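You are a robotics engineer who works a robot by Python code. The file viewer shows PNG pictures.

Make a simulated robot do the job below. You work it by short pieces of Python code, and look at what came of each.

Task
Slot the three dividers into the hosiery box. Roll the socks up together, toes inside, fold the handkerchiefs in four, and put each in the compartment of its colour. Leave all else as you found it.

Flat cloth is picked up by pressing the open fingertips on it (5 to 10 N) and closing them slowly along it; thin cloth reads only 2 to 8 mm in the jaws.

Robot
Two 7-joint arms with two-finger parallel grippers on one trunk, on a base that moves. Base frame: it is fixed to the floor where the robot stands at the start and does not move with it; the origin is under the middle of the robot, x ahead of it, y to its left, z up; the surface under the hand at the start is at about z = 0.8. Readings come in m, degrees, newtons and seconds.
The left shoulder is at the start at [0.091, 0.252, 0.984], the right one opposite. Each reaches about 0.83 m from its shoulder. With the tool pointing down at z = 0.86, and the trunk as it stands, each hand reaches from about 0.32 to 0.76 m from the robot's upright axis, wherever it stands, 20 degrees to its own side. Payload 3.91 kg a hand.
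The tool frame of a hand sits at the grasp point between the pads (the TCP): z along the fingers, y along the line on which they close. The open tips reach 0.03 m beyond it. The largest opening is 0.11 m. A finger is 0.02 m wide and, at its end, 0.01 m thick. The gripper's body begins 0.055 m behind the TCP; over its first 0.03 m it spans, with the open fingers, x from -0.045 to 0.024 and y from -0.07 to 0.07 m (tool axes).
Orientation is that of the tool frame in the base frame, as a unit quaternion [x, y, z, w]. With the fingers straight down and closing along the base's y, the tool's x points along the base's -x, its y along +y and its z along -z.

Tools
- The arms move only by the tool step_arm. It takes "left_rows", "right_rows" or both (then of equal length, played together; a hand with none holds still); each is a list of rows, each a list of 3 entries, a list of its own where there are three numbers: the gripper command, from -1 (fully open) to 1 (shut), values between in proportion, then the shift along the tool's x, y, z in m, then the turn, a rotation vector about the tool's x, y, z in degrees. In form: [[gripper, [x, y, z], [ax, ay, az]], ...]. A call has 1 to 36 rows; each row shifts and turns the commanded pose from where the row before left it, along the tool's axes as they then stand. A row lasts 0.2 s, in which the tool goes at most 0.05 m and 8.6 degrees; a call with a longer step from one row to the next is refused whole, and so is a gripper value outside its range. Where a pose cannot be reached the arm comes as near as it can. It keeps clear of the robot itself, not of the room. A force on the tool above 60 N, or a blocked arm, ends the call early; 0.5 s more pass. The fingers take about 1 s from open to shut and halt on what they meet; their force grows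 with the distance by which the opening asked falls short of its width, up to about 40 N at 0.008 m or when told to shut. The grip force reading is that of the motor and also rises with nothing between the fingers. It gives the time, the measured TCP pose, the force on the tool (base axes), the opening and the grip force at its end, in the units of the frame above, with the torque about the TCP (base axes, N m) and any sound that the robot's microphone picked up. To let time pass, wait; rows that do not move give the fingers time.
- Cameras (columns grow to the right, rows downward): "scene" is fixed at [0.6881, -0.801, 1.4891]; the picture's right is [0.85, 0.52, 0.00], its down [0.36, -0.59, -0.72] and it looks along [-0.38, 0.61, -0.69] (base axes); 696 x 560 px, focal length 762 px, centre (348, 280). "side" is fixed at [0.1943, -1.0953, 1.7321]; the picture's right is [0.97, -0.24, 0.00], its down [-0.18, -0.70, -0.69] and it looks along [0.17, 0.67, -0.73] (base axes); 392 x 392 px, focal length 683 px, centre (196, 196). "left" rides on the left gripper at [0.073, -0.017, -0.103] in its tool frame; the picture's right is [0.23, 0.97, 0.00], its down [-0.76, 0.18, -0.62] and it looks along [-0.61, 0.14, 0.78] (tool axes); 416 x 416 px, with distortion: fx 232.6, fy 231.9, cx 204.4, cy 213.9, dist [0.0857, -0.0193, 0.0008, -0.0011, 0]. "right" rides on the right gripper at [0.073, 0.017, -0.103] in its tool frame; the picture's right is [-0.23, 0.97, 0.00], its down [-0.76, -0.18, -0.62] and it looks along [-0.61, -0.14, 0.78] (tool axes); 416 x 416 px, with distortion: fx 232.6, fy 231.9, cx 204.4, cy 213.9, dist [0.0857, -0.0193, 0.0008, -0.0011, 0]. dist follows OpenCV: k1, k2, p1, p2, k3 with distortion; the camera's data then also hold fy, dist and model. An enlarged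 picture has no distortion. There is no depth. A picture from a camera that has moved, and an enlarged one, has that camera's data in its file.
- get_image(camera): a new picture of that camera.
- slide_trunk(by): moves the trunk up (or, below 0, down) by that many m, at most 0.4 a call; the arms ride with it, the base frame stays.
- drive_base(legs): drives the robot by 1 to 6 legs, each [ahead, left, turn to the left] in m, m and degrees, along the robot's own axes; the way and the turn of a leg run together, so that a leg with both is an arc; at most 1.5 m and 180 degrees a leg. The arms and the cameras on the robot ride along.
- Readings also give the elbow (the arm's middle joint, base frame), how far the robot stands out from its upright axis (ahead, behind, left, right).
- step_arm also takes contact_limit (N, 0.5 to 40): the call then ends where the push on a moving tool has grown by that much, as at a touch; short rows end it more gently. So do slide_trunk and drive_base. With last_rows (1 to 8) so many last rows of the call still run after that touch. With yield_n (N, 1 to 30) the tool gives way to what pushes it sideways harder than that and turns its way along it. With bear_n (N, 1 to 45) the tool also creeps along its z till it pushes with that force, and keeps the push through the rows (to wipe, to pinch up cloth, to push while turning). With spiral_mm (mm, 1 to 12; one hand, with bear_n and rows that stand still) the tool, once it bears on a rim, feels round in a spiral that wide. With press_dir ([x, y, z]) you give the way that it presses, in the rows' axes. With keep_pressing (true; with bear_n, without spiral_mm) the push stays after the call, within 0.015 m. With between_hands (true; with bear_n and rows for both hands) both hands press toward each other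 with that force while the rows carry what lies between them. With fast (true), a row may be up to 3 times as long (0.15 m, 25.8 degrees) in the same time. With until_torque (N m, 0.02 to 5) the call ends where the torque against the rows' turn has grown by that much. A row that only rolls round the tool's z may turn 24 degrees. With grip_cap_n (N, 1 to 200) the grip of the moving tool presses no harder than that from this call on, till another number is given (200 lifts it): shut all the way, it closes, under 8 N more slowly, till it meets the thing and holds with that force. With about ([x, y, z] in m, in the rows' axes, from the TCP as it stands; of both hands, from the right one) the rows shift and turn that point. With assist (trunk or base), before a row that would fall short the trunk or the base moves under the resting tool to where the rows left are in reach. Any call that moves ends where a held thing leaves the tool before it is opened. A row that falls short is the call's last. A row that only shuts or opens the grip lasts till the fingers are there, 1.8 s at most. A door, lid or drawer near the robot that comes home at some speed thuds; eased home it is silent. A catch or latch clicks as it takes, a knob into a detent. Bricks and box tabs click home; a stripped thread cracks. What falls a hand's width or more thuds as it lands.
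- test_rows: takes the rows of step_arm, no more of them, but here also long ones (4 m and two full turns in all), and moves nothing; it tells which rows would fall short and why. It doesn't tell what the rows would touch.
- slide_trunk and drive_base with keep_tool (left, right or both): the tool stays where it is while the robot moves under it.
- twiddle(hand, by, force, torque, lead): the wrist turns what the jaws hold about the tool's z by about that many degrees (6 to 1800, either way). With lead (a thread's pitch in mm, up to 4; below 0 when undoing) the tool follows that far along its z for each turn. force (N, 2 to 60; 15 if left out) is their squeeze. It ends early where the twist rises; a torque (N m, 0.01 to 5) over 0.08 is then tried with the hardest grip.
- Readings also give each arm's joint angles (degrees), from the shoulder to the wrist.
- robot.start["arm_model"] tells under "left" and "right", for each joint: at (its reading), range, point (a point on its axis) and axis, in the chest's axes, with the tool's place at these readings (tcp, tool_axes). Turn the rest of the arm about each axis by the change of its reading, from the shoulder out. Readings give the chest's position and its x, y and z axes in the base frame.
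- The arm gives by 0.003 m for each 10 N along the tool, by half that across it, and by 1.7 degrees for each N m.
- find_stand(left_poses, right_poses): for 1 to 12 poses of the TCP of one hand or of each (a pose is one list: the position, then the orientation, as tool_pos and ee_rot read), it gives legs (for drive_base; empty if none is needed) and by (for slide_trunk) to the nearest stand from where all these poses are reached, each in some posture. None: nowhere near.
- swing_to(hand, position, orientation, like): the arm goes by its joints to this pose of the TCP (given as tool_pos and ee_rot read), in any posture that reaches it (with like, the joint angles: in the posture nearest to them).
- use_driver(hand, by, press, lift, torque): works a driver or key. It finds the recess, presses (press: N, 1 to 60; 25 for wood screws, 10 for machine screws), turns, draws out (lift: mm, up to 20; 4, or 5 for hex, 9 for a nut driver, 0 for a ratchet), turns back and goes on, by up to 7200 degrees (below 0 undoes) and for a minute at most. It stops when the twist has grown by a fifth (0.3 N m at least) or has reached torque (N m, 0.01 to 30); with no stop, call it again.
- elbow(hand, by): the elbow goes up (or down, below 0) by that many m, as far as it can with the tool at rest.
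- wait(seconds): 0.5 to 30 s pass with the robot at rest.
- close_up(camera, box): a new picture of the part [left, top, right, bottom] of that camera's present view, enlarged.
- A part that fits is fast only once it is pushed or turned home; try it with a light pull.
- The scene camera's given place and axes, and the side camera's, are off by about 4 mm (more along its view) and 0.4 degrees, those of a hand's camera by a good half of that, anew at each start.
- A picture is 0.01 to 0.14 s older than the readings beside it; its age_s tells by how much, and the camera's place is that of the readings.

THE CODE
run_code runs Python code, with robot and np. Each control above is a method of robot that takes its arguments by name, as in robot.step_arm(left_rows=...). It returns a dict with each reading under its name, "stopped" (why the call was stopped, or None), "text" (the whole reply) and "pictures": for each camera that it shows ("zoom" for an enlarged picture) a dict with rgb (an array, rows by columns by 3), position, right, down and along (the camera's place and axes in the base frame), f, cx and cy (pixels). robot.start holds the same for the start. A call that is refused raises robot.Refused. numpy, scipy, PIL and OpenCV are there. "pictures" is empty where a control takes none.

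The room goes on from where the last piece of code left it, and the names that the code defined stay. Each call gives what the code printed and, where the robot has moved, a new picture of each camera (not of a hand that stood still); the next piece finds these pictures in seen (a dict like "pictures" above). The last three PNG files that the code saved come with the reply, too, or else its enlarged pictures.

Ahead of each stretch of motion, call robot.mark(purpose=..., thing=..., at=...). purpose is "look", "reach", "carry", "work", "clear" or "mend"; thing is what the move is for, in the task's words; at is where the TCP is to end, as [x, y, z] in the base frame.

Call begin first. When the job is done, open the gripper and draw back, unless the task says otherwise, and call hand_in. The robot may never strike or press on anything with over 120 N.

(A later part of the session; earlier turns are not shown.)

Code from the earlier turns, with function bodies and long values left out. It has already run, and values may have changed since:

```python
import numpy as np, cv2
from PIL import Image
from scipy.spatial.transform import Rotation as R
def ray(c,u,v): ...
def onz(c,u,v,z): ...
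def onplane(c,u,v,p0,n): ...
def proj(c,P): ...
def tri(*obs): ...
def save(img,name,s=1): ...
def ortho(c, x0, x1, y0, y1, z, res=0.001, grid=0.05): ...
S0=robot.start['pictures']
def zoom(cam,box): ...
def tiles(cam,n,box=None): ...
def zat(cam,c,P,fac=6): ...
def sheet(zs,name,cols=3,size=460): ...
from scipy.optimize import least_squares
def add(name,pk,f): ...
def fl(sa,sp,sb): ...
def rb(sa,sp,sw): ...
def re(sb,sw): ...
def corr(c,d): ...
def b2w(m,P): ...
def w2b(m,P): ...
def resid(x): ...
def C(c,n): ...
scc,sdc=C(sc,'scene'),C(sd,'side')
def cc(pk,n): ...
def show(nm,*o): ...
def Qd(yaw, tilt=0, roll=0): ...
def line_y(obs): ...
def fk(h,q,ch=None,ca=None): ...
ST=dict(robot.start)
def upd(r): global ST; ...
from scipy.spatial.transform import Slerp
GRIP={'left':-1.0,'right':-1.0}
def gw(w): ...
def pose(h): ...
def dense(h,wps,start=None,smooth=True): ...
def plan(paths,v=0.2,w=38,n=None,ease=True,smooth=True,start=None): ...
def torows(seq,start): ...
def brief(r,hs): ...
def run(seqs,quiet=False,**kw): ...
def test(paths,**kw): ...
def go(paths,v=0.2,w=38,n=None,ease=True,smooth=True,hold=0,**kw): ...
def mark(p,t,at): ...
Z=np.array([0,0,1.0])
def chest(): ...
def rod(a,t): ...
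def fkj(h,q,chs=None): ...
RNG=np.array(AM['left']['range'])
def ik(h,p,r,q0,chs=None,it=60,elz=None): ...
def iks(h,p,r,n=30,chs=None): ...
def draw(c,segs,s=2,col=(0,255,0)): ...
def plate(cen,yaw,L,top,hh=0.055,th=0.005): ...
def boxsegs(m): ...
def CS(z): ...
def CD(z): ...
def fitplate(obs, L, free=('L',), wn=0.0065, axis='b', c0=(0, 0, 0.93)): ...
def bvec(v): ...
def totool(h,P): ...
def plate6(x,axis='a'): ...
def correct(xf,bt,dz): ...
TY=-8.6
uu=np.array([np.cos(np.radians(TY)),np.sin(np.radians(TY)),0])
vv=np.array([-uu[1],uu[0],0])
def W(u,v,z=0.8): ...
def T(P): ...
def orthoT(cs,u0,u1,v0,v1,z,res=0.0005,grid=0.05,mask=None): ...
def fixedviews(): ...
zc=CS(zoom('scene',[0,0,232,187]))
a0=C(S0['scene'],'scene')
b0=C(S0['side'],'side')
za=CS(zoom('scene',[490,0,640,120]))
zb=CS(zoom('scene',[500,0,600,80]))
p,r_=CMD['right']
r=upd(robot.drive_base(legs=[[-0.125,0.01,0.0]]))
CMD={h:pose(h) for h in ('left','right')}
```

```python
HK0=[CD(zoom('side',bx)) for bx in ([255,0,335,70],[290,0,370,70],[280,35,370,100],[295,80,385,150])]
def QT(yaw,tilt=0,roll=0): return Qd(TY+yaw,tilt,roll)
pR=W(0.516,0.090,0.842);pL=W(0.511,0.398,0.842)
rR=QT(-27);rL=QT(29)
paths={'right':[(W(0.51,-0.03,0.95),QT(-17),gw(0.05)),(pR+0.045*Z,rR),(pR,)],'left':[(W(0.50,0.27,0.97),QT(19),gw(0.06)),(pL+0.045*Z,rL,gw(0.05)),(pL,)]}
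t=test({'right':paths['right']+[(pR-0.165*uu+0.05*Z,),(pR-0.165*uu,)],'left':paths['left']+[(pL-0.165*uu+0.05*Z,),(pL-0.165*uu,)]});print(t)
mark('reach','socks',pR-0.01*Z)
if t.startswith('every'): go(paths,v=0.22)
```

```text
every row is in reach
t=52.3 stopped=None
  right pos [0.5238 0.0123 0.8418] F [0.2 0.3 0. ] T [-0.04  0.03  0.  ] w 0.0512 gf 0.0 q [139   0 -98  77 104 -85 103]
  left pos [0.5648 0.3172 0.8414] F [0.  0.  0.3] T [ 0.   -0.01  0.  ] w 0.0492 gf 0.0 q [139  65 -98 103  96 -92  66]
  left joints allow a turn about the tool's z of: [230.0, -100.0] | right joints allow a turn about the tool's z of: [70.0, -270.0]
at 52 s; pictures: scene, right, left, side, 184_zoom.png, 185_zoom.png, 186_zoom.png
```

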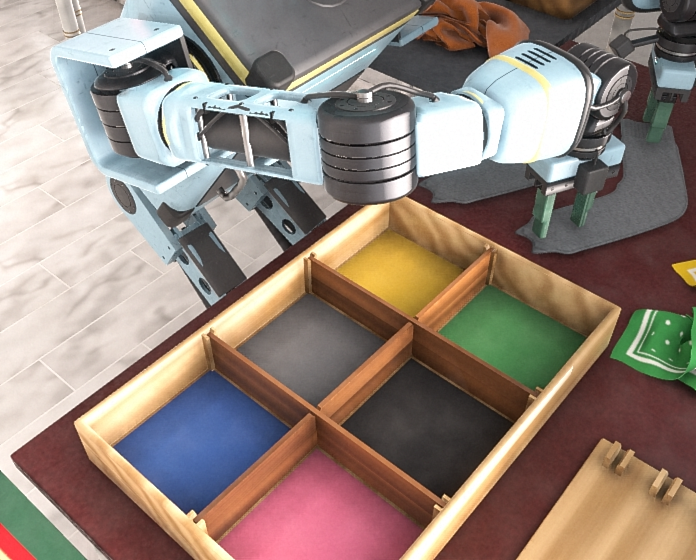

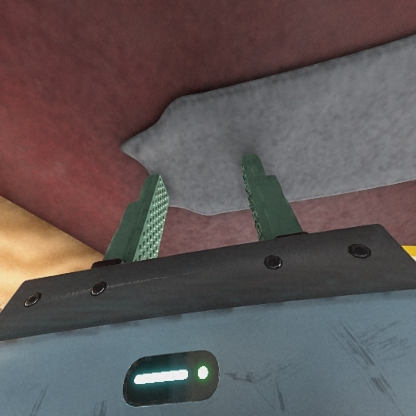

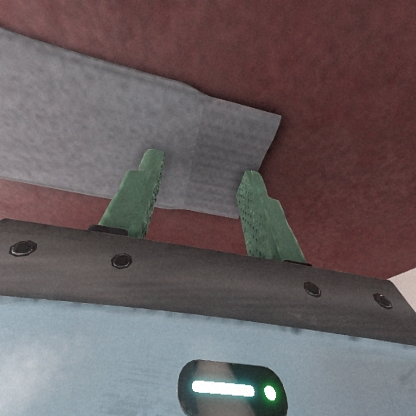

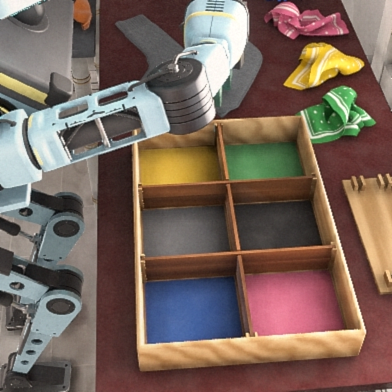

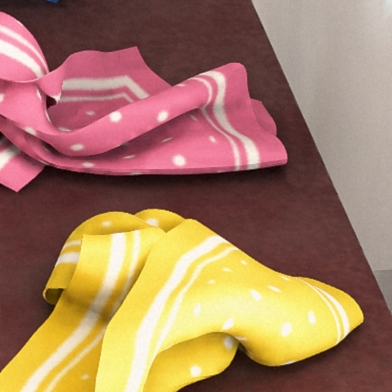

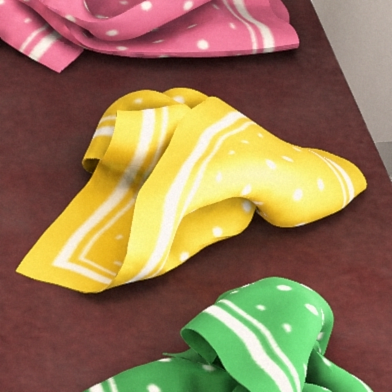

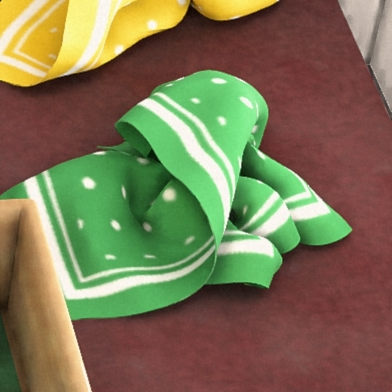

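```python
def feet(im,h,u1,v1,res,w=None,col=(255,0,0),ps=None):
    p,r_=ps or pose(h);w=ST[h+'_grip_width'] if w is None else w
    for s in (-1,1):
        pts=np.array([T(p+r_.apply([x,s*(w/2+y),0.03])) for x,y in [(-.01,0),(.01,0),(.01,.01),(-.01,.01)]])
        cv2.polylines(im,[np.round(np.stack([(v1-pts[:,1])/res,(u1-pts[:,0])/res],1)).astype(np.int32)],True,col,1,cv2.LINE_AA)
    return im
def near(h,z=0.802,half=0.1,res=0.0004,cam=None):
    t=T(pose(h)[0]);c=cam or robot.get_image(camera=h)['pictures'][h]
    return feet(orthoT(c,t[0]-half,t[0]+half,t[1]-half,t[1]+half,z,res),h,t[0]+half,t[1]+half,res)
a=near('left');b=near('right');n=min(a.shape[0],b.shape[0]);save(np.hstack([a[:n],b[:n]]),'a.png')
```

```text
at 52 s; pictures: a.png
```

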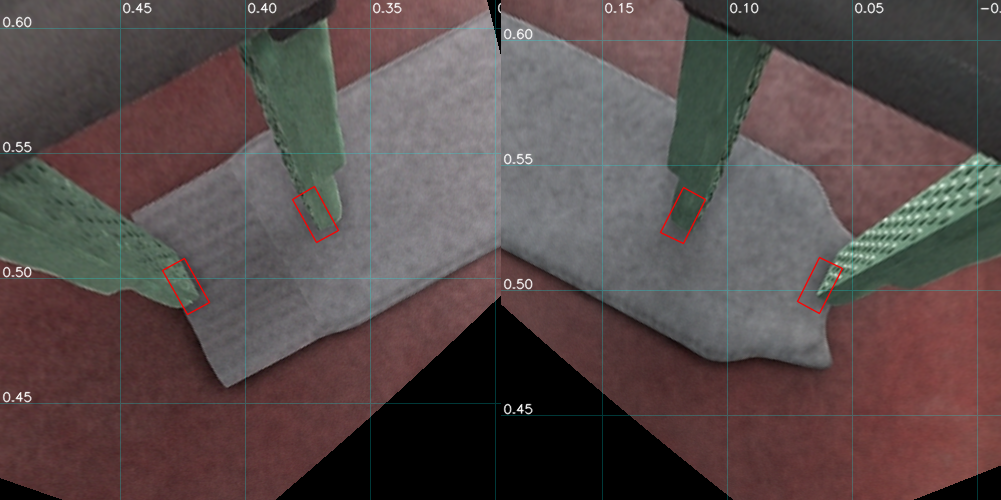

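```python
def pinch(spec,force=7,nd=4,nc=6,wend=0.0):
    """spec: {hand:(shift_before(world), keep(-1..1: which finger (tool y sign) stays), )}"""
    sq={}
    for h,(sh,keep) in spec.items():
        p,r_=CMD[h];w0=(1-GRIP[h])*0.055;y=r_.apply([0,1,0]);y[2]=0;p1=p+np.array(sh)
        s=[(p1,r_,GRIP[h])]*nd
        for i in range(1,nc+1):
            w=w0+(wend-w0)*i/nc
            s.append((p1+keep*y*(w0-max(w,0.006))/2,r_,gw(w)))
        s+=[s[-1]]*2;sq[h]=s
    return run(sq,bear_n=force)
yL=CMD['left'][1].apply([0,1,0])
mark('reach','socks',pR-0.01*Z)
r=pinch({'right':([0,0,0],1),'left':(-0.005*yL,-1)},nd=6)
```

```text
t=55.3 stopped=None
  right pos [0.5356 0.0286 0.8301] F [-2.2 -1.9  7. ] T [-0.03  0.08 -0.01] w 0.0033 gf 28.1 q [137  -4 -98  70 103 -86 100]
  left pos [0.5733 0.2921 0.8292] F [-0.9  2.8  7.9] T [ 0.09  0.01 -0.03] w 0.0040 gf 28.0 q [137  61 -98 102  95 -91  69]
  left joints allow a turn about the tool's z of: [240.0, -100.0] | right joints allow a turn about the tool's z of: [70.0, -270.0]
at 55 s; pictures: scene, right, left, side
```

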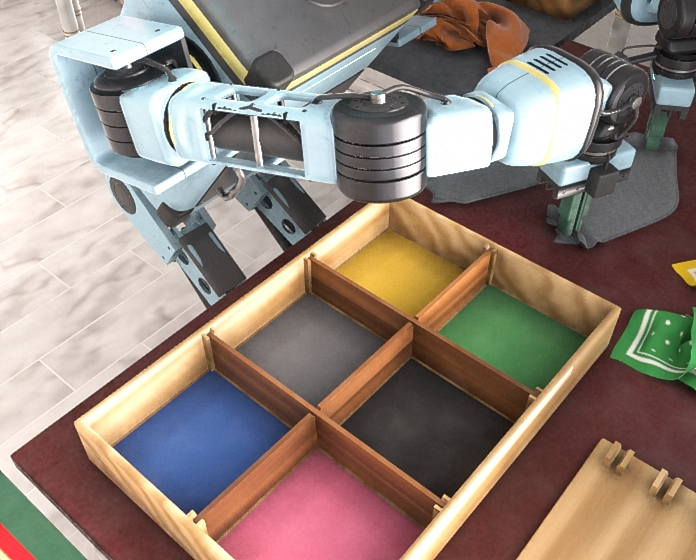

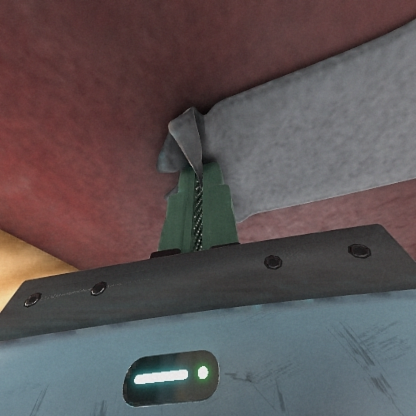

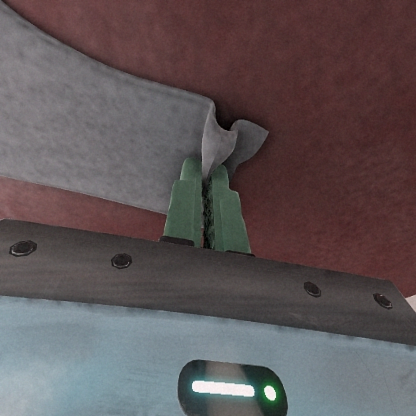

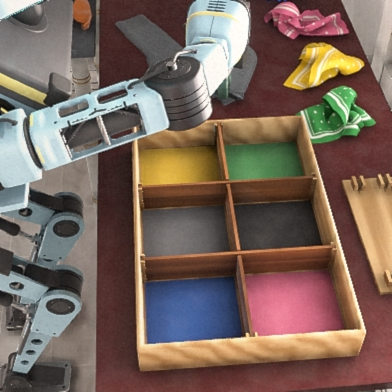

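```python
PR0,PL0=CMD['right'][0].copy(),CMD['left'][0].copy()
mark('carry','socks',PR0-0.165*uu)
go({h:[(P+0.05*Z-0.005*uu,),(P+0.115*Z-0.065*uu,)] for h,P in (('right',PR0),('left',PL0))},v=0.12,hold=2)
save(np.hstack([zoom('scene',[400,30,696,268])['rgb'],cv2.resize(zoom('side',[100,0,280,180])['rgb'],(560,560))]),'a.png')
```

```text
t=57.7 stopped=None
  right pos [0.4714 0.0397 0.9415] F [ 0.1  0.3 -0.1] T [ 0.    0.   -0.02] w 0.0033 gf 28.5 q [148  -2 -89  80 111 -94 110]
  left pos [0.51   0.3019 0.941 ] F [ 0.1 -0.1  0.2] T [ 0.01  0.02 -0.02] w 0.0040 gf 28.3 q [ 149   67  -90  110  106 -106   75]
  left joints allow a turn about the tool's z of: [250.0, -100.0] | right joints allow a turn about the tool's z of: [70.0, -280.0]
at 58 s; pictures: scene, right, left, side, a.png
```

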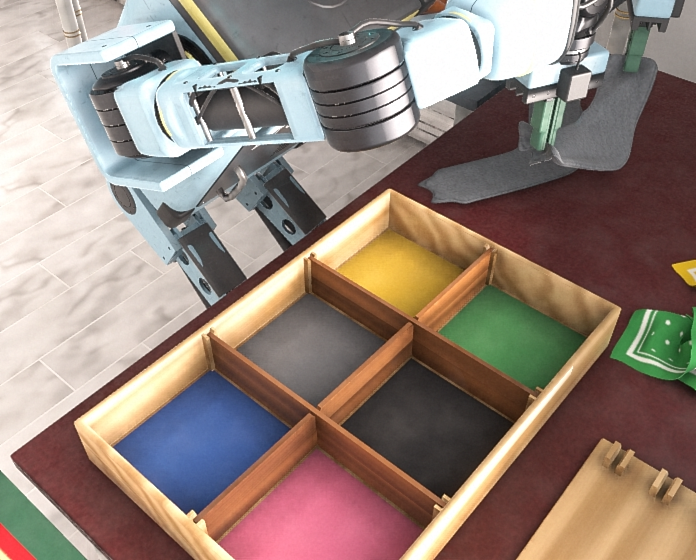

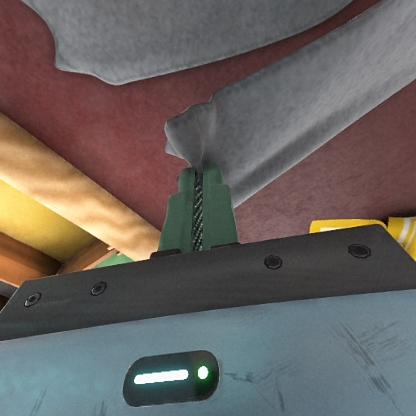

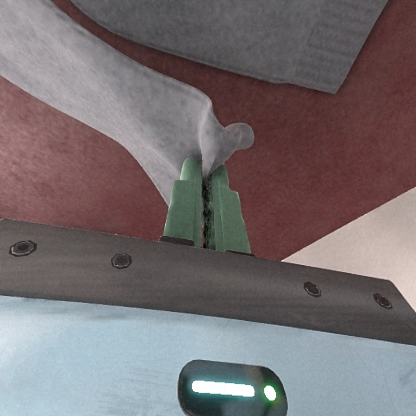

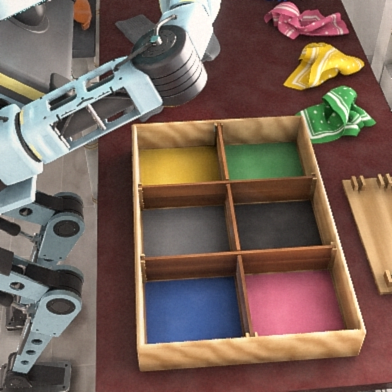

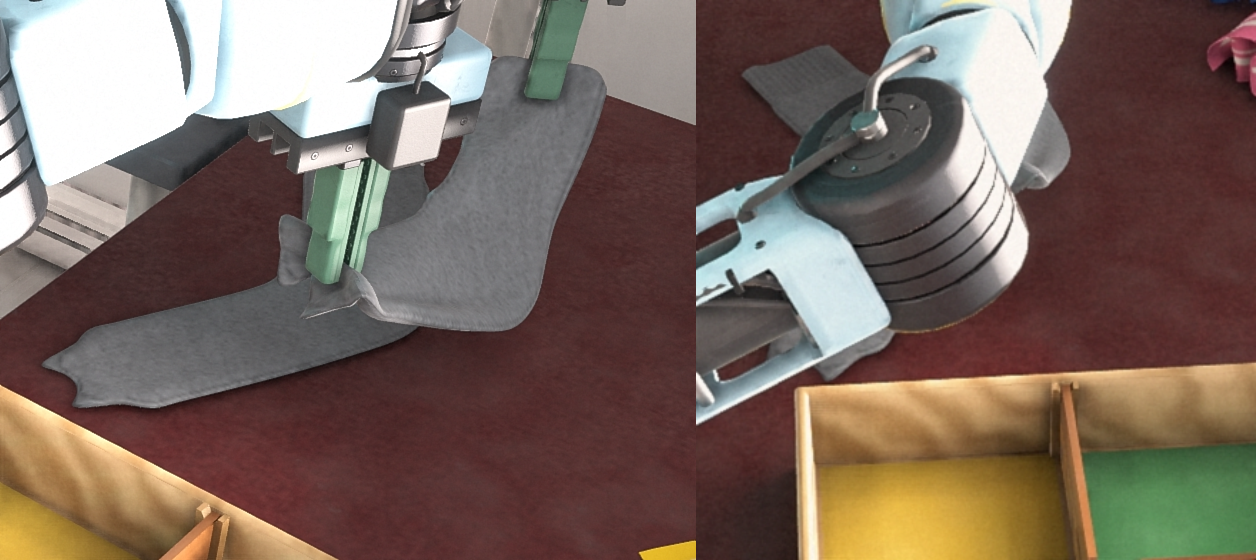

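```python
for h,P in (('right',PR0),('left',PL0)): print(T(P))
go({h:[(P+0.085*Z-0.13*uu,),(P+0.04*Z-0.16*uu,),(P+0.008*Z-0.165*uu,)] for h,P in (('right',PR0),('left',PL0))},v=0.10,hold=1)
a=near('left',half=0.14);b=near('right',half=0.14);n=min(a.shape[0],b.shape[0]);save(np.hstack([a[:n],b[:n]]),'a.png')
```

```text
[0.5253 0.1084 0.8301]
[0.5232 0.3745 0.8292]
t=60.3 stopped=None
  right pos [0.3734 0.0555 0.8341] F [0.6 0.  2.5] T [ 0.03  0.   -0.01] w 0.0033 gf 28.1 q [143  -2 -96 104 104 -80 131]
  left pos [0.4103 0.3165 0.8343] F [-0.9  0.8  2.7] T [ 0.02  0.01 -0.02] w 0.0040 gf 28.1 q [139  84 -93 136  97 -95  82]
  left joints allow a turn about the tool's z of: [250.0, -90.0] | right joints allow a turn about the tool's z of: [50.0, -300.0]
at 60 s; pictures: scene, right, left, side, a.png
```

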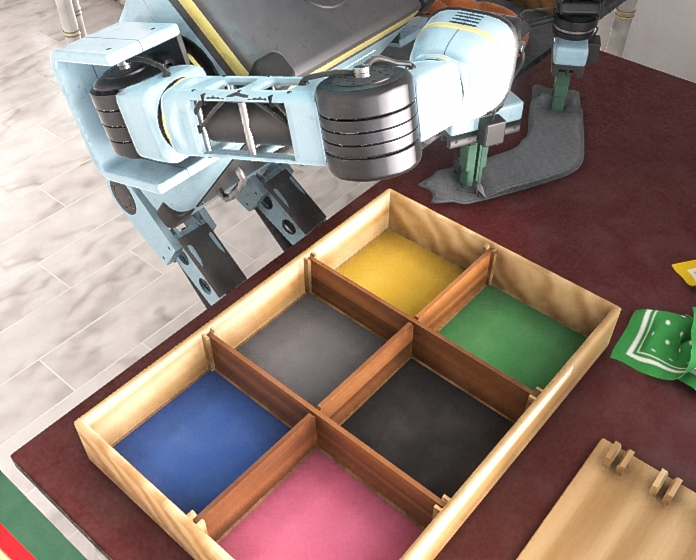

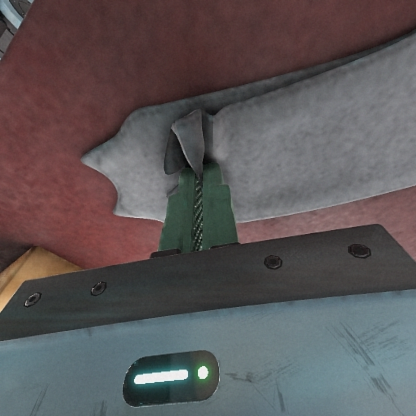

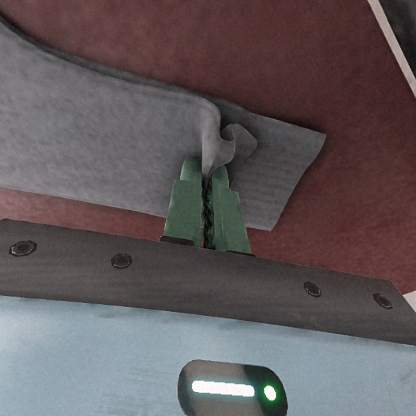

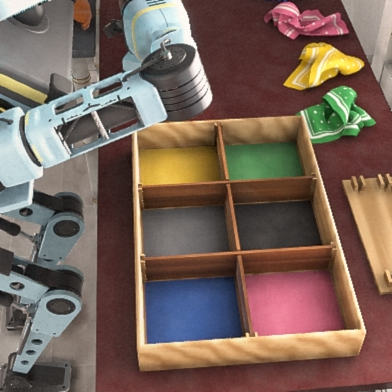

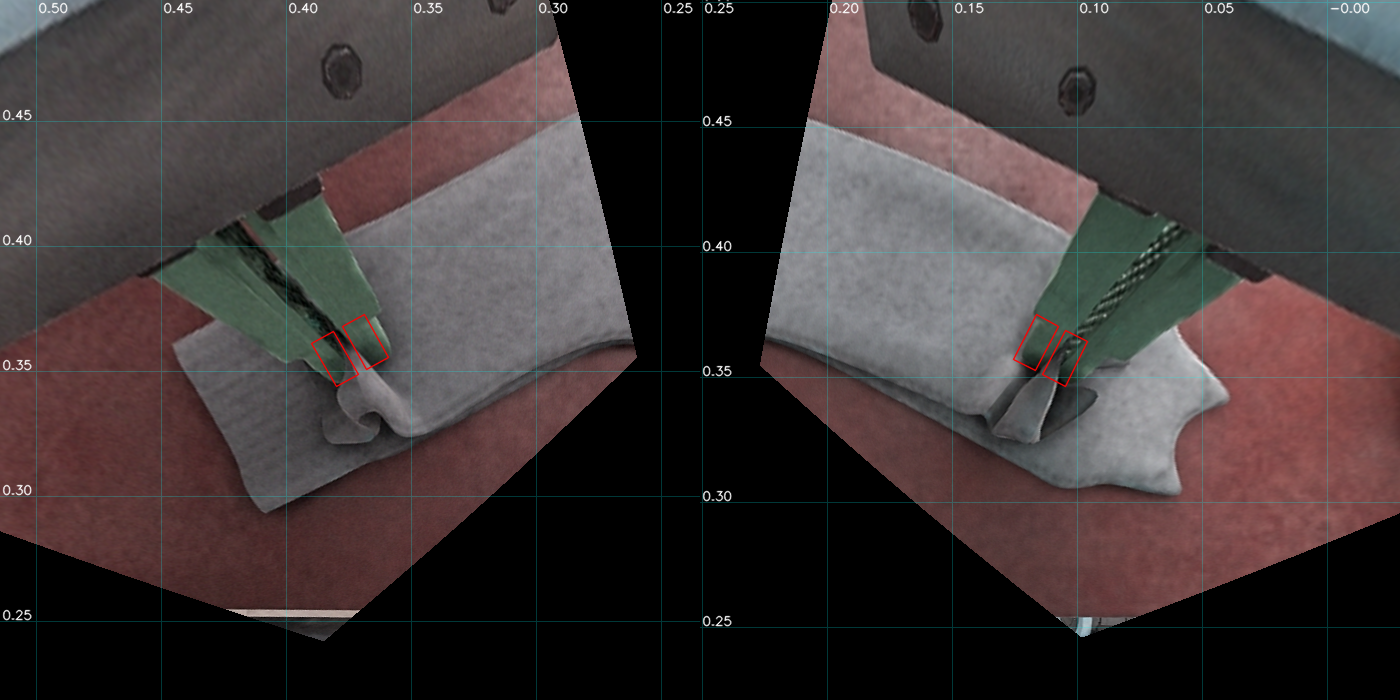

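```python
def unpinch(spec,w1=0.05,n=5,dz=0.0):
    sq={}
    for h,keep in spec.items():
        p,r_=CMD[h];y=r_.apply([0,1,0]);y[2]=0;w0=0.004
        sq[h]=[(p-keep*y*(w-w0)/2+dz*Z*(i+1)/n,r_,gw(w)) for i,w in enumerate(np.linspace(w0,w1,n+1)[1:])]
        sq[h]+=[sq[h][-1]]
    return run(sq)
mark('work','socks',CMD['right'][0])
unpinch({'right':1,'left':-1},0.05)
save(zoom('scene',[400,60,632,247])['rgb'],'a.png')
```

```text
t=61.7 stopped=None
  right pos [0.3599 0.0366 0.8338] F [0.8 1.  1.7] T [ 0.04 -0.01 -0.01] w 0.0499 gf 0.9 q [143   1 -96 110 104 -80 134]
  left pos [0.4026 0.3379 0.8343] F [ 0.1 -0.4  0.5] T [0.01 0.01 0.  ] w 0.0499 gf 0.1 q [139  89 -93 137  97 -96  78]
  left joints allow a turn about the tool's z of: [250.0, -90.0] | right joints allow a turn about the tool's z of: [40.0, -300.0]
at 62 s; pictures: scene, right, left, side, a.png
```

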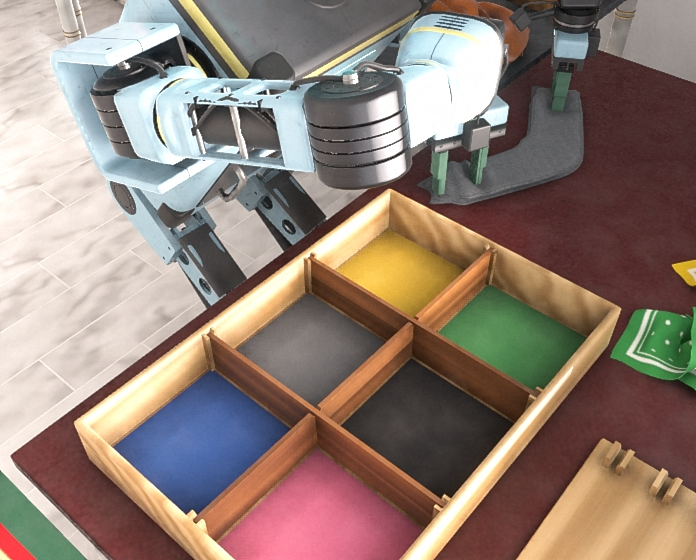

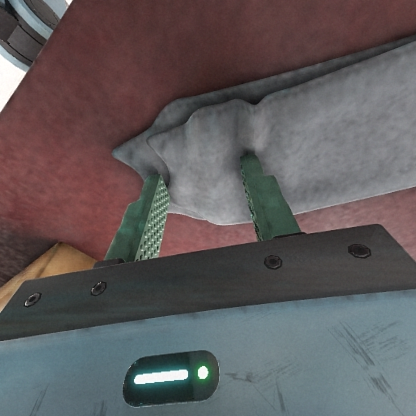

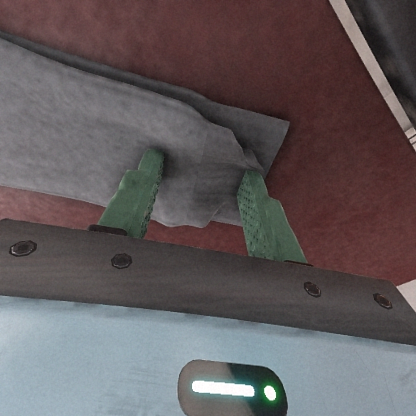

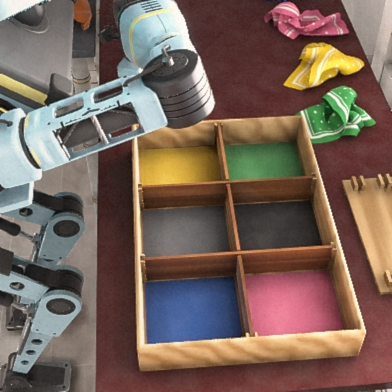

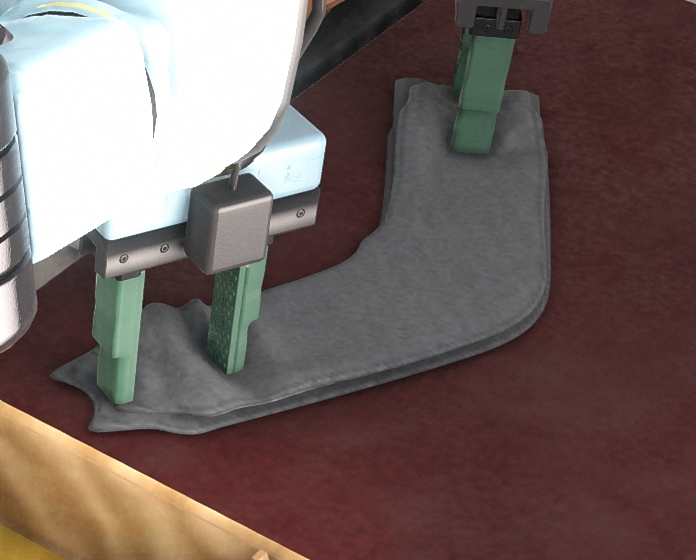

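```python
def dirT(head,pitch): 
    h,p=np.radians(head),np.radians(pitch);return np.cos(p)*(np.cos(h)*uu+np.sin(h)*vv)+np.sin(p)*Z
def frame(z,x):
    z=np.array(z)/np.linalg.norm(z);x=np.array(x)-(np.array(x)@z)*z;x/=np.linalg.norm(x);return R.from_matrix(np.stack([x,np.cross(z,x),z],1))
def straight(h,tcp,pitch,q0,j5=160,j7=168):
    def res(x):
        q=np.r_[x,j5,J6Z,j7];P,Ro,J,pt=fkj(h,q);return np.r_[(P-tcp)*100,np.degrees(np.arcsin(Ro[2,2]))-pitch]
    s=least_squares(res,np.array(q0[:4],float),bounds=(RNG[:4,0]+2,RNG[:4,1]-2));q=np.r_[s.x,j5,J6Z,j7];P,Ro,J,pt=fkj(h,q)
    return q,np.linalg.norm(s.fun),P,Ro,pt
J6Z=0.0
P,Ro,J,pt=fkj('left',[140,50,-90,100,0,0,0]);print('axis5,7',J[3:,4],J[3:,6],Ro[:,2])
for H,pit in [((0.55,0.15,1.19),20),((0.6,0.15,1.19),20),((0.6,0.2,1.19),20),((0.6,0.15,1.1),0),((0.58,0.15,1.02),-20),((0.52,0.1,1.02),-20)]:
    q,e,P,Ro,pt=straight('left',W(*H),pit,[140,50,-90,100]);zt=T(Ro[:,2])
    print(H,pit,np.round(q),round(e,3),'elbow',T(pt[3]),'head',np.degrees(np.arctan2(zt[1],zt[0])).round(1),'x',T(Ro[:,0]),'y',T(Ro[:,1]))
a=near('right',half=0.1,z=0.805,res=0.0003);save(a,'a.png')
```

```text
axis5,7 [-0.5054  0.8502 -0.1472] [-0.5054  0.8503 -0.1472] [ 0.5054 -0.8503  0.1472]
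(0.55, 0.15, 1.19) 20 [133.  57. -72. 114. 160.   0. 168.] 0.0 elbow [0.2886 0.5354 1.0133] head -59.4 x [0.4817 0.5669 0.6683] y [-0.7347 -0.1545  0.6606]
(0.6, 0.15, 1.19) 20 [133.  52. -73. 105. 160.   0. 168.] 0.0 elbow [0.3113 0.5162 1.0149] head -55.4 x [0.4815 0.6106 0.6288] y [-0.6951 -0.1711  0.6983]
(0.6, 0.2, 1.19) 20 [134.  59. -74. 107. 160.   0. 168.] 0.0 elbow [0.2815 0.5405 1.0146] head -50.5 x [0.4209 0.6465 0.6363] y [-0.6828 -0.236   0.6915]
(0.6, 0.15, 1.1) 0 [ 160.   54. -111.  110.  160.    0.  168.] 0.0 elbow [0.2734 0.526  1.0898] head -52.3 x [0.49   0.3792 0.7849] y [-0.6209 -0.4804  0.6196]
(0.58, 0.15, 1.02) -20 [ 168.   47. -131.  114.  160.    0.  168.] 4.504 elbow [0.2822 0.4997 1.1264] head -53.0 x [0.6153 0.1583 0.7722] y [-0.54   -0.6292  0.5592]
(0.52, 0.1, 1.02) -20 [ 168.   46. -127.  122.  160.    0.  168.] 4.189 elbow [0.2842 0.4955 1.1303] head -62.6 x [0.6413 0.0573 0.7651] y [-0.6298 -0.5305  0.5675]
at 62 s; pictures: a.png
```

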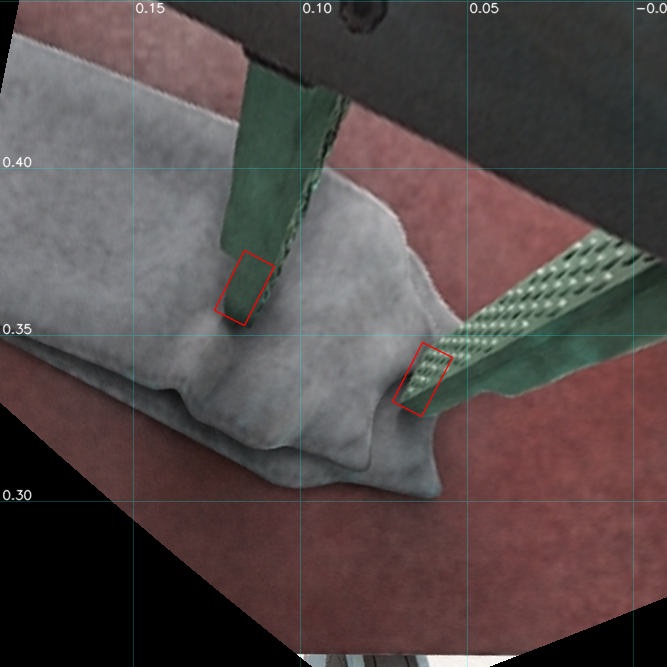

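```python
fa=np.sin(np.radians(27))*uu+np.cos(np.radians(27))*vv   # along the foot, toe->heel
ha=np.cos(np.radians(27))*uu-np.sin(np.radians(27))*vv   # to heel side
pc=W(0.3625,0.068,0.838)+0.030*fa
pr,rr=CMD['right'];pl,rl=CMD['left']
mark('reach','socks',pc)
go({'right':[(pr+0.014*Z,),((pr+pc)/2*[1,1,0]+0.849*Z,),(pc,)],'left':[(pl+0.04*Z,),(pl+0.10*Z+0.02*uu,),(pl+0.17*Z+0.07*uu-0.01*vv,QT(15,12))]},v=0.2)
save(near('right',half=0.1,z=0.805,res=0.0003),'a.png')
```

```text
t=63.8 stopped=None
  right pos [0.3868 0.0389 0.8343] F [-0.3 -0.1  1.1] T [-0.03  0.02  0.  ] w 0.0499 gf 0.0 q [142   1 -96 104 103 -81 129]
  left pos [0.4707 0.3179 1.0042] F [ 0.  -0.1  0. ] T [0.01 0.   0.  ] w 0.0499 gf 0.0 q [ 156   72  -82  119  105 -110   64]
  left joints allow a turn about the tool's z of: [230.0, -100.0] | right joints allow a turn about the tool's z of: [50.0, -300.0]
at 64 s; pictures: scene, right, left, side, a.png
```

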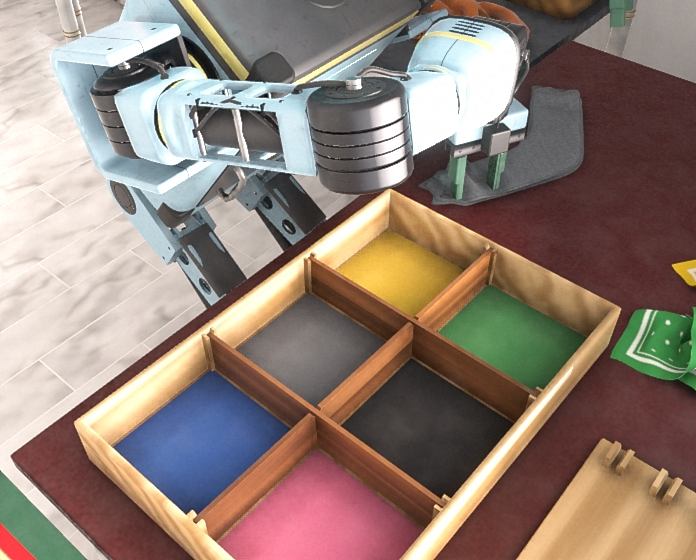

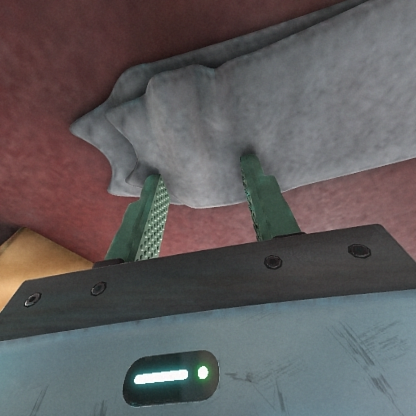

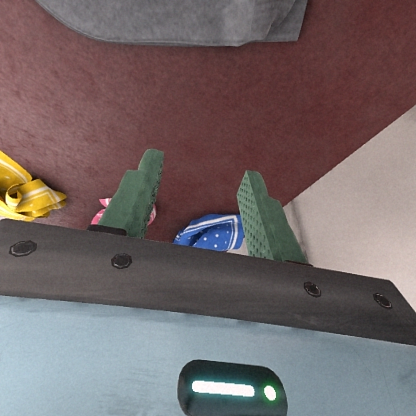

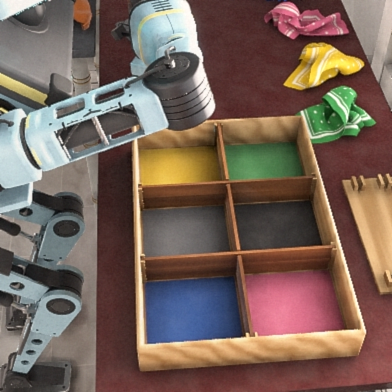

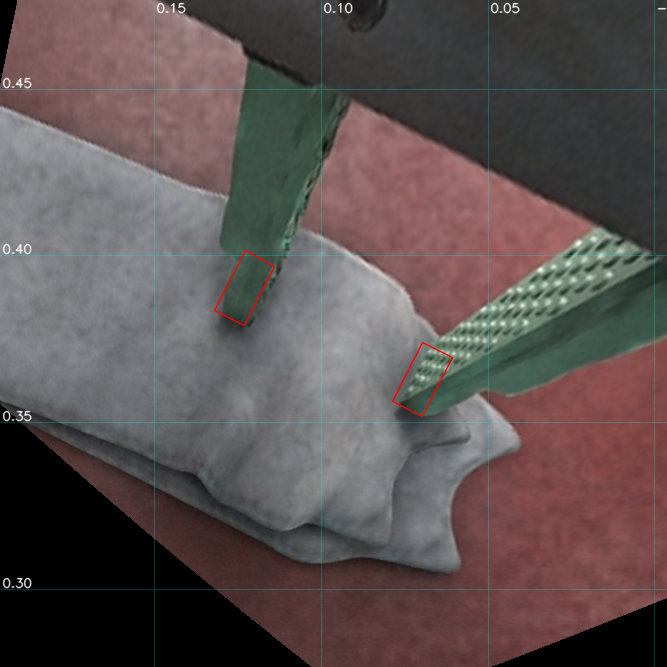

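```python
def sync(hs=('left','right')):
    for h in hs: CMD[h]=pose(h)
_run=run
def run(seqs,quiet=False,**kw):
    r=_run(seqs,quiet,**kw)
    for h in seqs:
        mp,mr=pose(h);F=np.array(ST[h+'_force'])
        if 'bear_n' in kw and not r['stopped']: CMD[h]=(mp-0.00045*max(F[2],0)*Z,seqs[h][-1][1])
        elif np.linalg.norm(F)<1.0 and np.linalg.norm(mp-CMD[h][0])>0.002: CMD[h]=(mp,CMD[h][1])
    return r
sync()
r=pinch({'right':([0,0,0],1)},force=8,nd=3)
save(zoom('right',[110,70,290,250])['rgb'],'a.png',2)
```

```text
t=66.1 stopped=None
  right pos [0.399  0.0563 0.8329] F [-2.1 -2.9  8.1] T [-0.04  0.09 -0.02] w 0.0057 gf 29.1 q [141  -2 -96  99 103 -82 127]
  right joints allow a turn about the tool's z of: [50.0, -300.0]
at 66 s; pictures: scene, right, side, a.png
```

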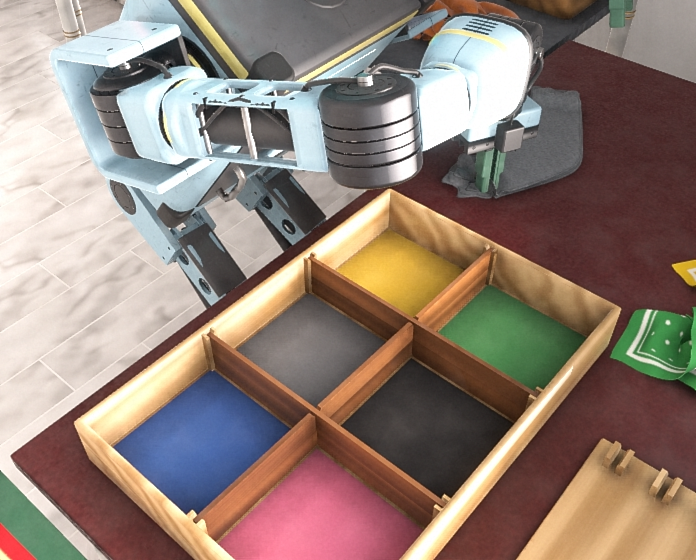

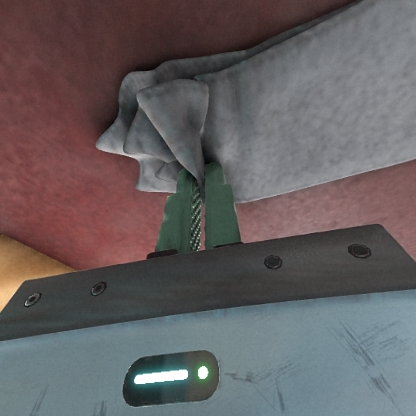

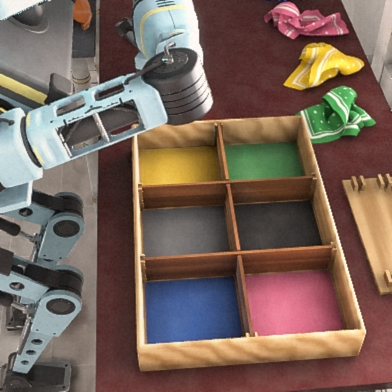

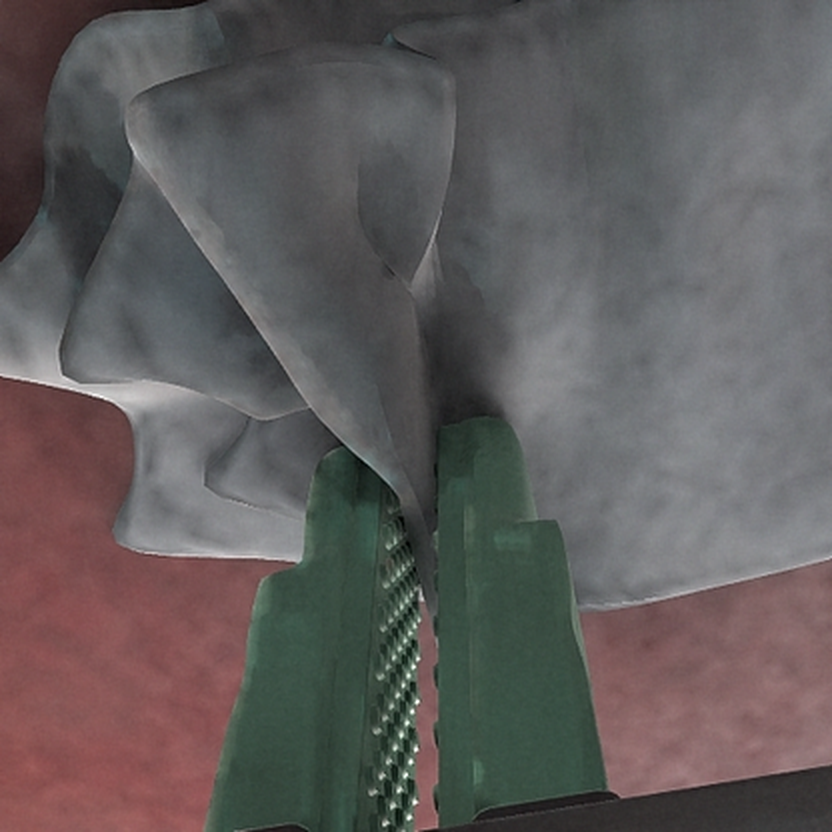

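```python
def handover(H,pit,tau):
    q,e,P,Ro,pt=straight('left',W(*H),pit,[140,50,-90,100],j5=160,j7=168)
    zL=Ro[:,2];up=Z-(Z@zL)*zL;up/=np.linalg.norm(up)
    xL=R.from_rotvec(zL*np.radians(tau)).apply(up)
    th=np.degrees(np.arctan2(np.cross(Ro[:,0],xL)@zL,Ro[:,0]@xL))
    q[6]-=th;rL=frame(zL,xL)
    rR=frame(-xL,-zL);pR=P+0.043*zL+0.018*xL
    return q,P,rL,pR,rR,pt
p0,r0=CMD['right']
for H,pit,tau in [((0.58,0.15,1.19),20,45),((0.58,0.15,1.19),20,60),((0.56,0.14,1.17),18,55),((0.6,0.15,1.15),15,45)]:
    q,P,rL,pR,rR,pt=handover(H,pit,tau)
    qq,e,el=ik('right',pR,rR,ST['right_joint angles'])
    print(H,tau,np.round(q),'R',T(pR),np.round(qq),round(e,4),T(el))
    mid=Slerp([0,1],R.concatenate([r0,rR]))
    print('   ',test({'right':[(p0+0.1*Z+0.02*fa,mid(0.2)),(W(0.5,0.17,1.08),mid(0.65)),(pR,rR)]}))
```

```text
(0.58, 0.15, 1.19) 45 [133.  54. -73. 109. 160.   0.  76.] R [0.589  0.1128 1.2167] [168.  -6. -83.  53.  86. -83. 111.] 0.0001 [ 0.3304 -0.1676  1.2   ]
    right hand would fall short: row 2, 3 (row 2: the arm would meet the robot's body; short by 0.104 m and 13.0 degrees; the last pose is in reach with the trunk moved by 0.1 m; with assist the robot looks for a place from which the rows are in reach)
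(0.58, 0.15, 1.19) 60 [133.  54. -73. 109. 160.   0.  61.] R [0.5873 0.1102 1.2132] [165.   4. -84.  74.  75. -71. 124.] 0.0001 [ 0.3455 -0.2276  1.1923]
    right hand would fall short: row 2, 3 (row 2: the arm would meet the robot's body; short by 0.138 m and 21.0 degrees; the last pose is in reach with the trunk moved by 0.05 m; with assist the robot looks for a place from which the rows are in reach)
(0.56, 0.14, 1.17) 55 [132.  56. -74. 113. 160.   0.  67.] R [0.5665 0.1    1.1931] [166.   5. -84.  78.  79. -76. 129.] 0.0 [ 0.3418 -0.233   1.1968]
    right hand would fall short: row 2, 3 (row 2: the arm would meet the robot's body; short by 0.138 m and 20.0 degrees; the last pose is in reach with the trunk moved by 0.1 m; with assist the robot looks for a place from which the rows are in reach)
(0.6, 0.15, 1.15) 45 [134.  54. -79. 108. 160.   0.  75.] R [0.6116 0.1114 1.1734] [163.  -2. -85.  58.  87. -77. 114.] 0.0 [ 0.3515 -0.1888  1.1799]
    right hand would fall short: row 2, 3 (row 2: the arm would meet the robot's body; short by 0.08 m and 10.0 degrees; the last pose is in reach with the trunk moved by 0.05 m; with assist the robot looks for a place from which the rows are in reach)
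at 66 s; pictures: scene, side
```

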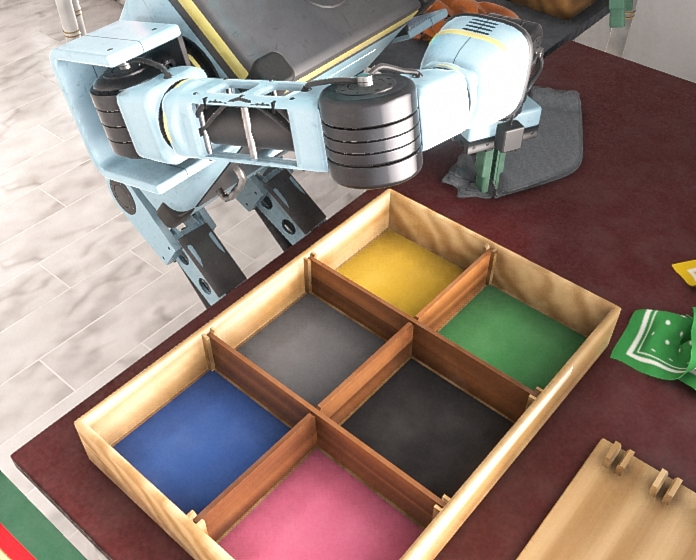

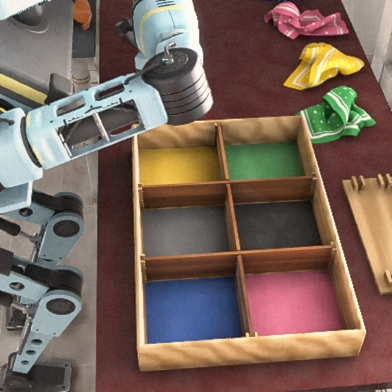

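```python
for H,pit,tau in [((0.62,0.15,1.17),18,45),((0.62,0.12,1.17),18,45),((0.62,0.10,1.17),18,55),((0.60,0.10,1.15),18,40),((0.63,0.12,1.19),20,55),((0.62,0.15,1.13),15,35)]:
    q,P,rL,pR,rR,pt=handover(H,pit,tau)
    qq,e,el=ik('right',pR,rR,ST['right_joint angles'])
    print(H,tau,np.round(q),'R',T(pR),np.round(qq),round(e,4),T(el),'wrist',T(fkj('right',qq)[3][5]))
    mid=Slerp([0,1],R.concatenate([r0,rR]))
    print('   ',test({'right':[(p0+0.1*Z+0.03*fa,mid(0.05)),(W(0.54,0.12,1.05),mid(0.35)),(pR,rR)]}))
```

```text
(0.62, 0.15, 1.17) 45 [132.  51. -75. 103. 160.   0.  73.] R [0.6317 0.1127 1.1954] [164.  -7. -84.  45.  88. -77. 104.] 0.0 [ 0.3442 -0.1599  1.181 ] wrist [0.499  0.0662 1.3231]
    right hand would fall short: row 3 (row 3: the arm would meet the robot's body; short by 0.086 m and 16.0 degrees; the last pose is in reach with the trunk moved by 0.05 m; with assist the robot looks for a place from which the rows are in reach)
(0.62, 0.12, 1.17) 45 [132.  47. -75. 101. 160.   0.  73.] R [0.6301 0.0822 1.1954] [164.  -2. -85.  53.  87. -79. 108.] 0.0001 [ 0.3478 -0.192   1.1855] wrist [0.4953 0.0416 1.323 ]
    right hand would fall short: row 3 (row 3: the arm would meet the robot's body; short by 0.119 m and 23.0 degrees; the last pose is in reach with the trunk moved by 0.05 m; with assist the robot looks for a place from which the rows are in reach)
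(0.62, 0.1, 1.17) 55 [132.  44. -75. 100. 160.   0.  62.] R [0.6277 0.0603 1.1931] [162.   8. -85.  71.  79. -71. 118.] 0.0001 [ 0.3561 -0.252   1.1777] wrist [0.4781 0.0054 1.2966]
    right hand would fall short: row 3 (row 3: the arm would meet the robot's body; short by 0.126 m and 28.0 degrees; another posture of the arm reaches the last pose; with assist the robot looks for a place from which the rows are in reach)
(0.6, 0.1, 1.15) 40 [127.  46. -72. 105. 160.   0.  76.] R [0.6085 0.0625 1.1764] [166.   1. -87.  60.  89. -84. 115.] 0.0 [ 0.3453 -0.2089  1.1913] wrist [0.4803 0.0397 1.3147]
    right hand would fall short: row 3 (row 3: the arm would meet the robot's body; short by 0.106 m and 22.0 degrees; the last pose is in reach with the trunk moved by 0.05 m; with assist the robot looks for a place from which the rows are in reach)
(0.63, 0.12, 1.19) 55 [133.  45. -73.  98. 160.   0.  62.] R [0.6389 0.0813 1.2144] [163.   3. -84.  60.  81. -70. 109.] 0.0 [ 0.3536 -0.2187  1.1815] wrist [0.4898 0.0231 1.3167]
    right hand would fall short: row 3 (row 3: the arm would meet the robot's body; short by 0.146 m and 29.0 degrees; the last pose is in reach with the trunk moved by 0.05 m; with assist the robot looks for a place from which the rows are in reach)
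(0.62, 0.15, 1.13) 35 [129.  53. -76. 105. 160.   0.  81.] R [0.6341 0.1135 1.1554] [162. -13. -87.  36.  93. -84. 100.] 0.0001 [ 0.3442 -0.1294  1.167 ] wrist [0.5225 0.081  1.3056]
    right hand would fall short: row 3 (row 3: the arm would meet the robot's body; short by 0.059 m and 12.0 degrees; the last pose is in reach with the trunk moved by 0.15 m; with assist the robot looks for a place from which the rows are in reach)
at 66 s; pictures: scene, side
```

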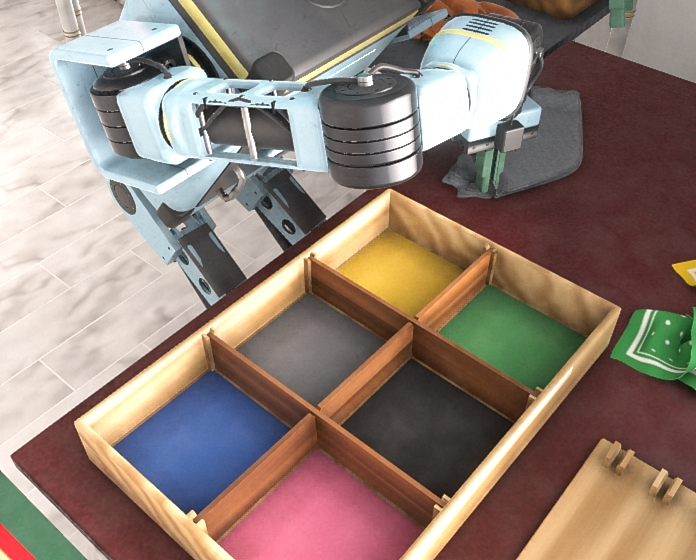

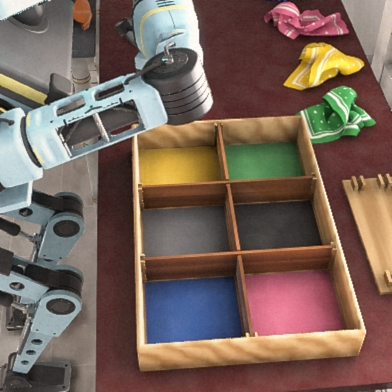

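```python
mark('work','socks',W(0.58,0.11,1.2))
p0,r0=CMD['right']
go({'right':[(p0+0.085*Z+0.02*fa,r0,1.0)]},v=0.1,hold=1)
save(np.hstack([zoom('scene',[400,60,632,247])['rgb'],cv2.resize(zoom('right',[90,20,330,260])['rgb'],(560,560))]),'a.png')
```

```text
t=68.1 stopped=None
  right pos [0.4121 0.074  0.9143] F [ 0.2  0.4 -0.3] T [-0.01  0.02 -0.04] w 0.0056 gf 29.5 q [148  -5 -89  90 110 -89 122]
  right joints allow a turn about the tool's z of: [50.0, -290.0]
at 68 s; pictures: scene, right, side, a.png
```

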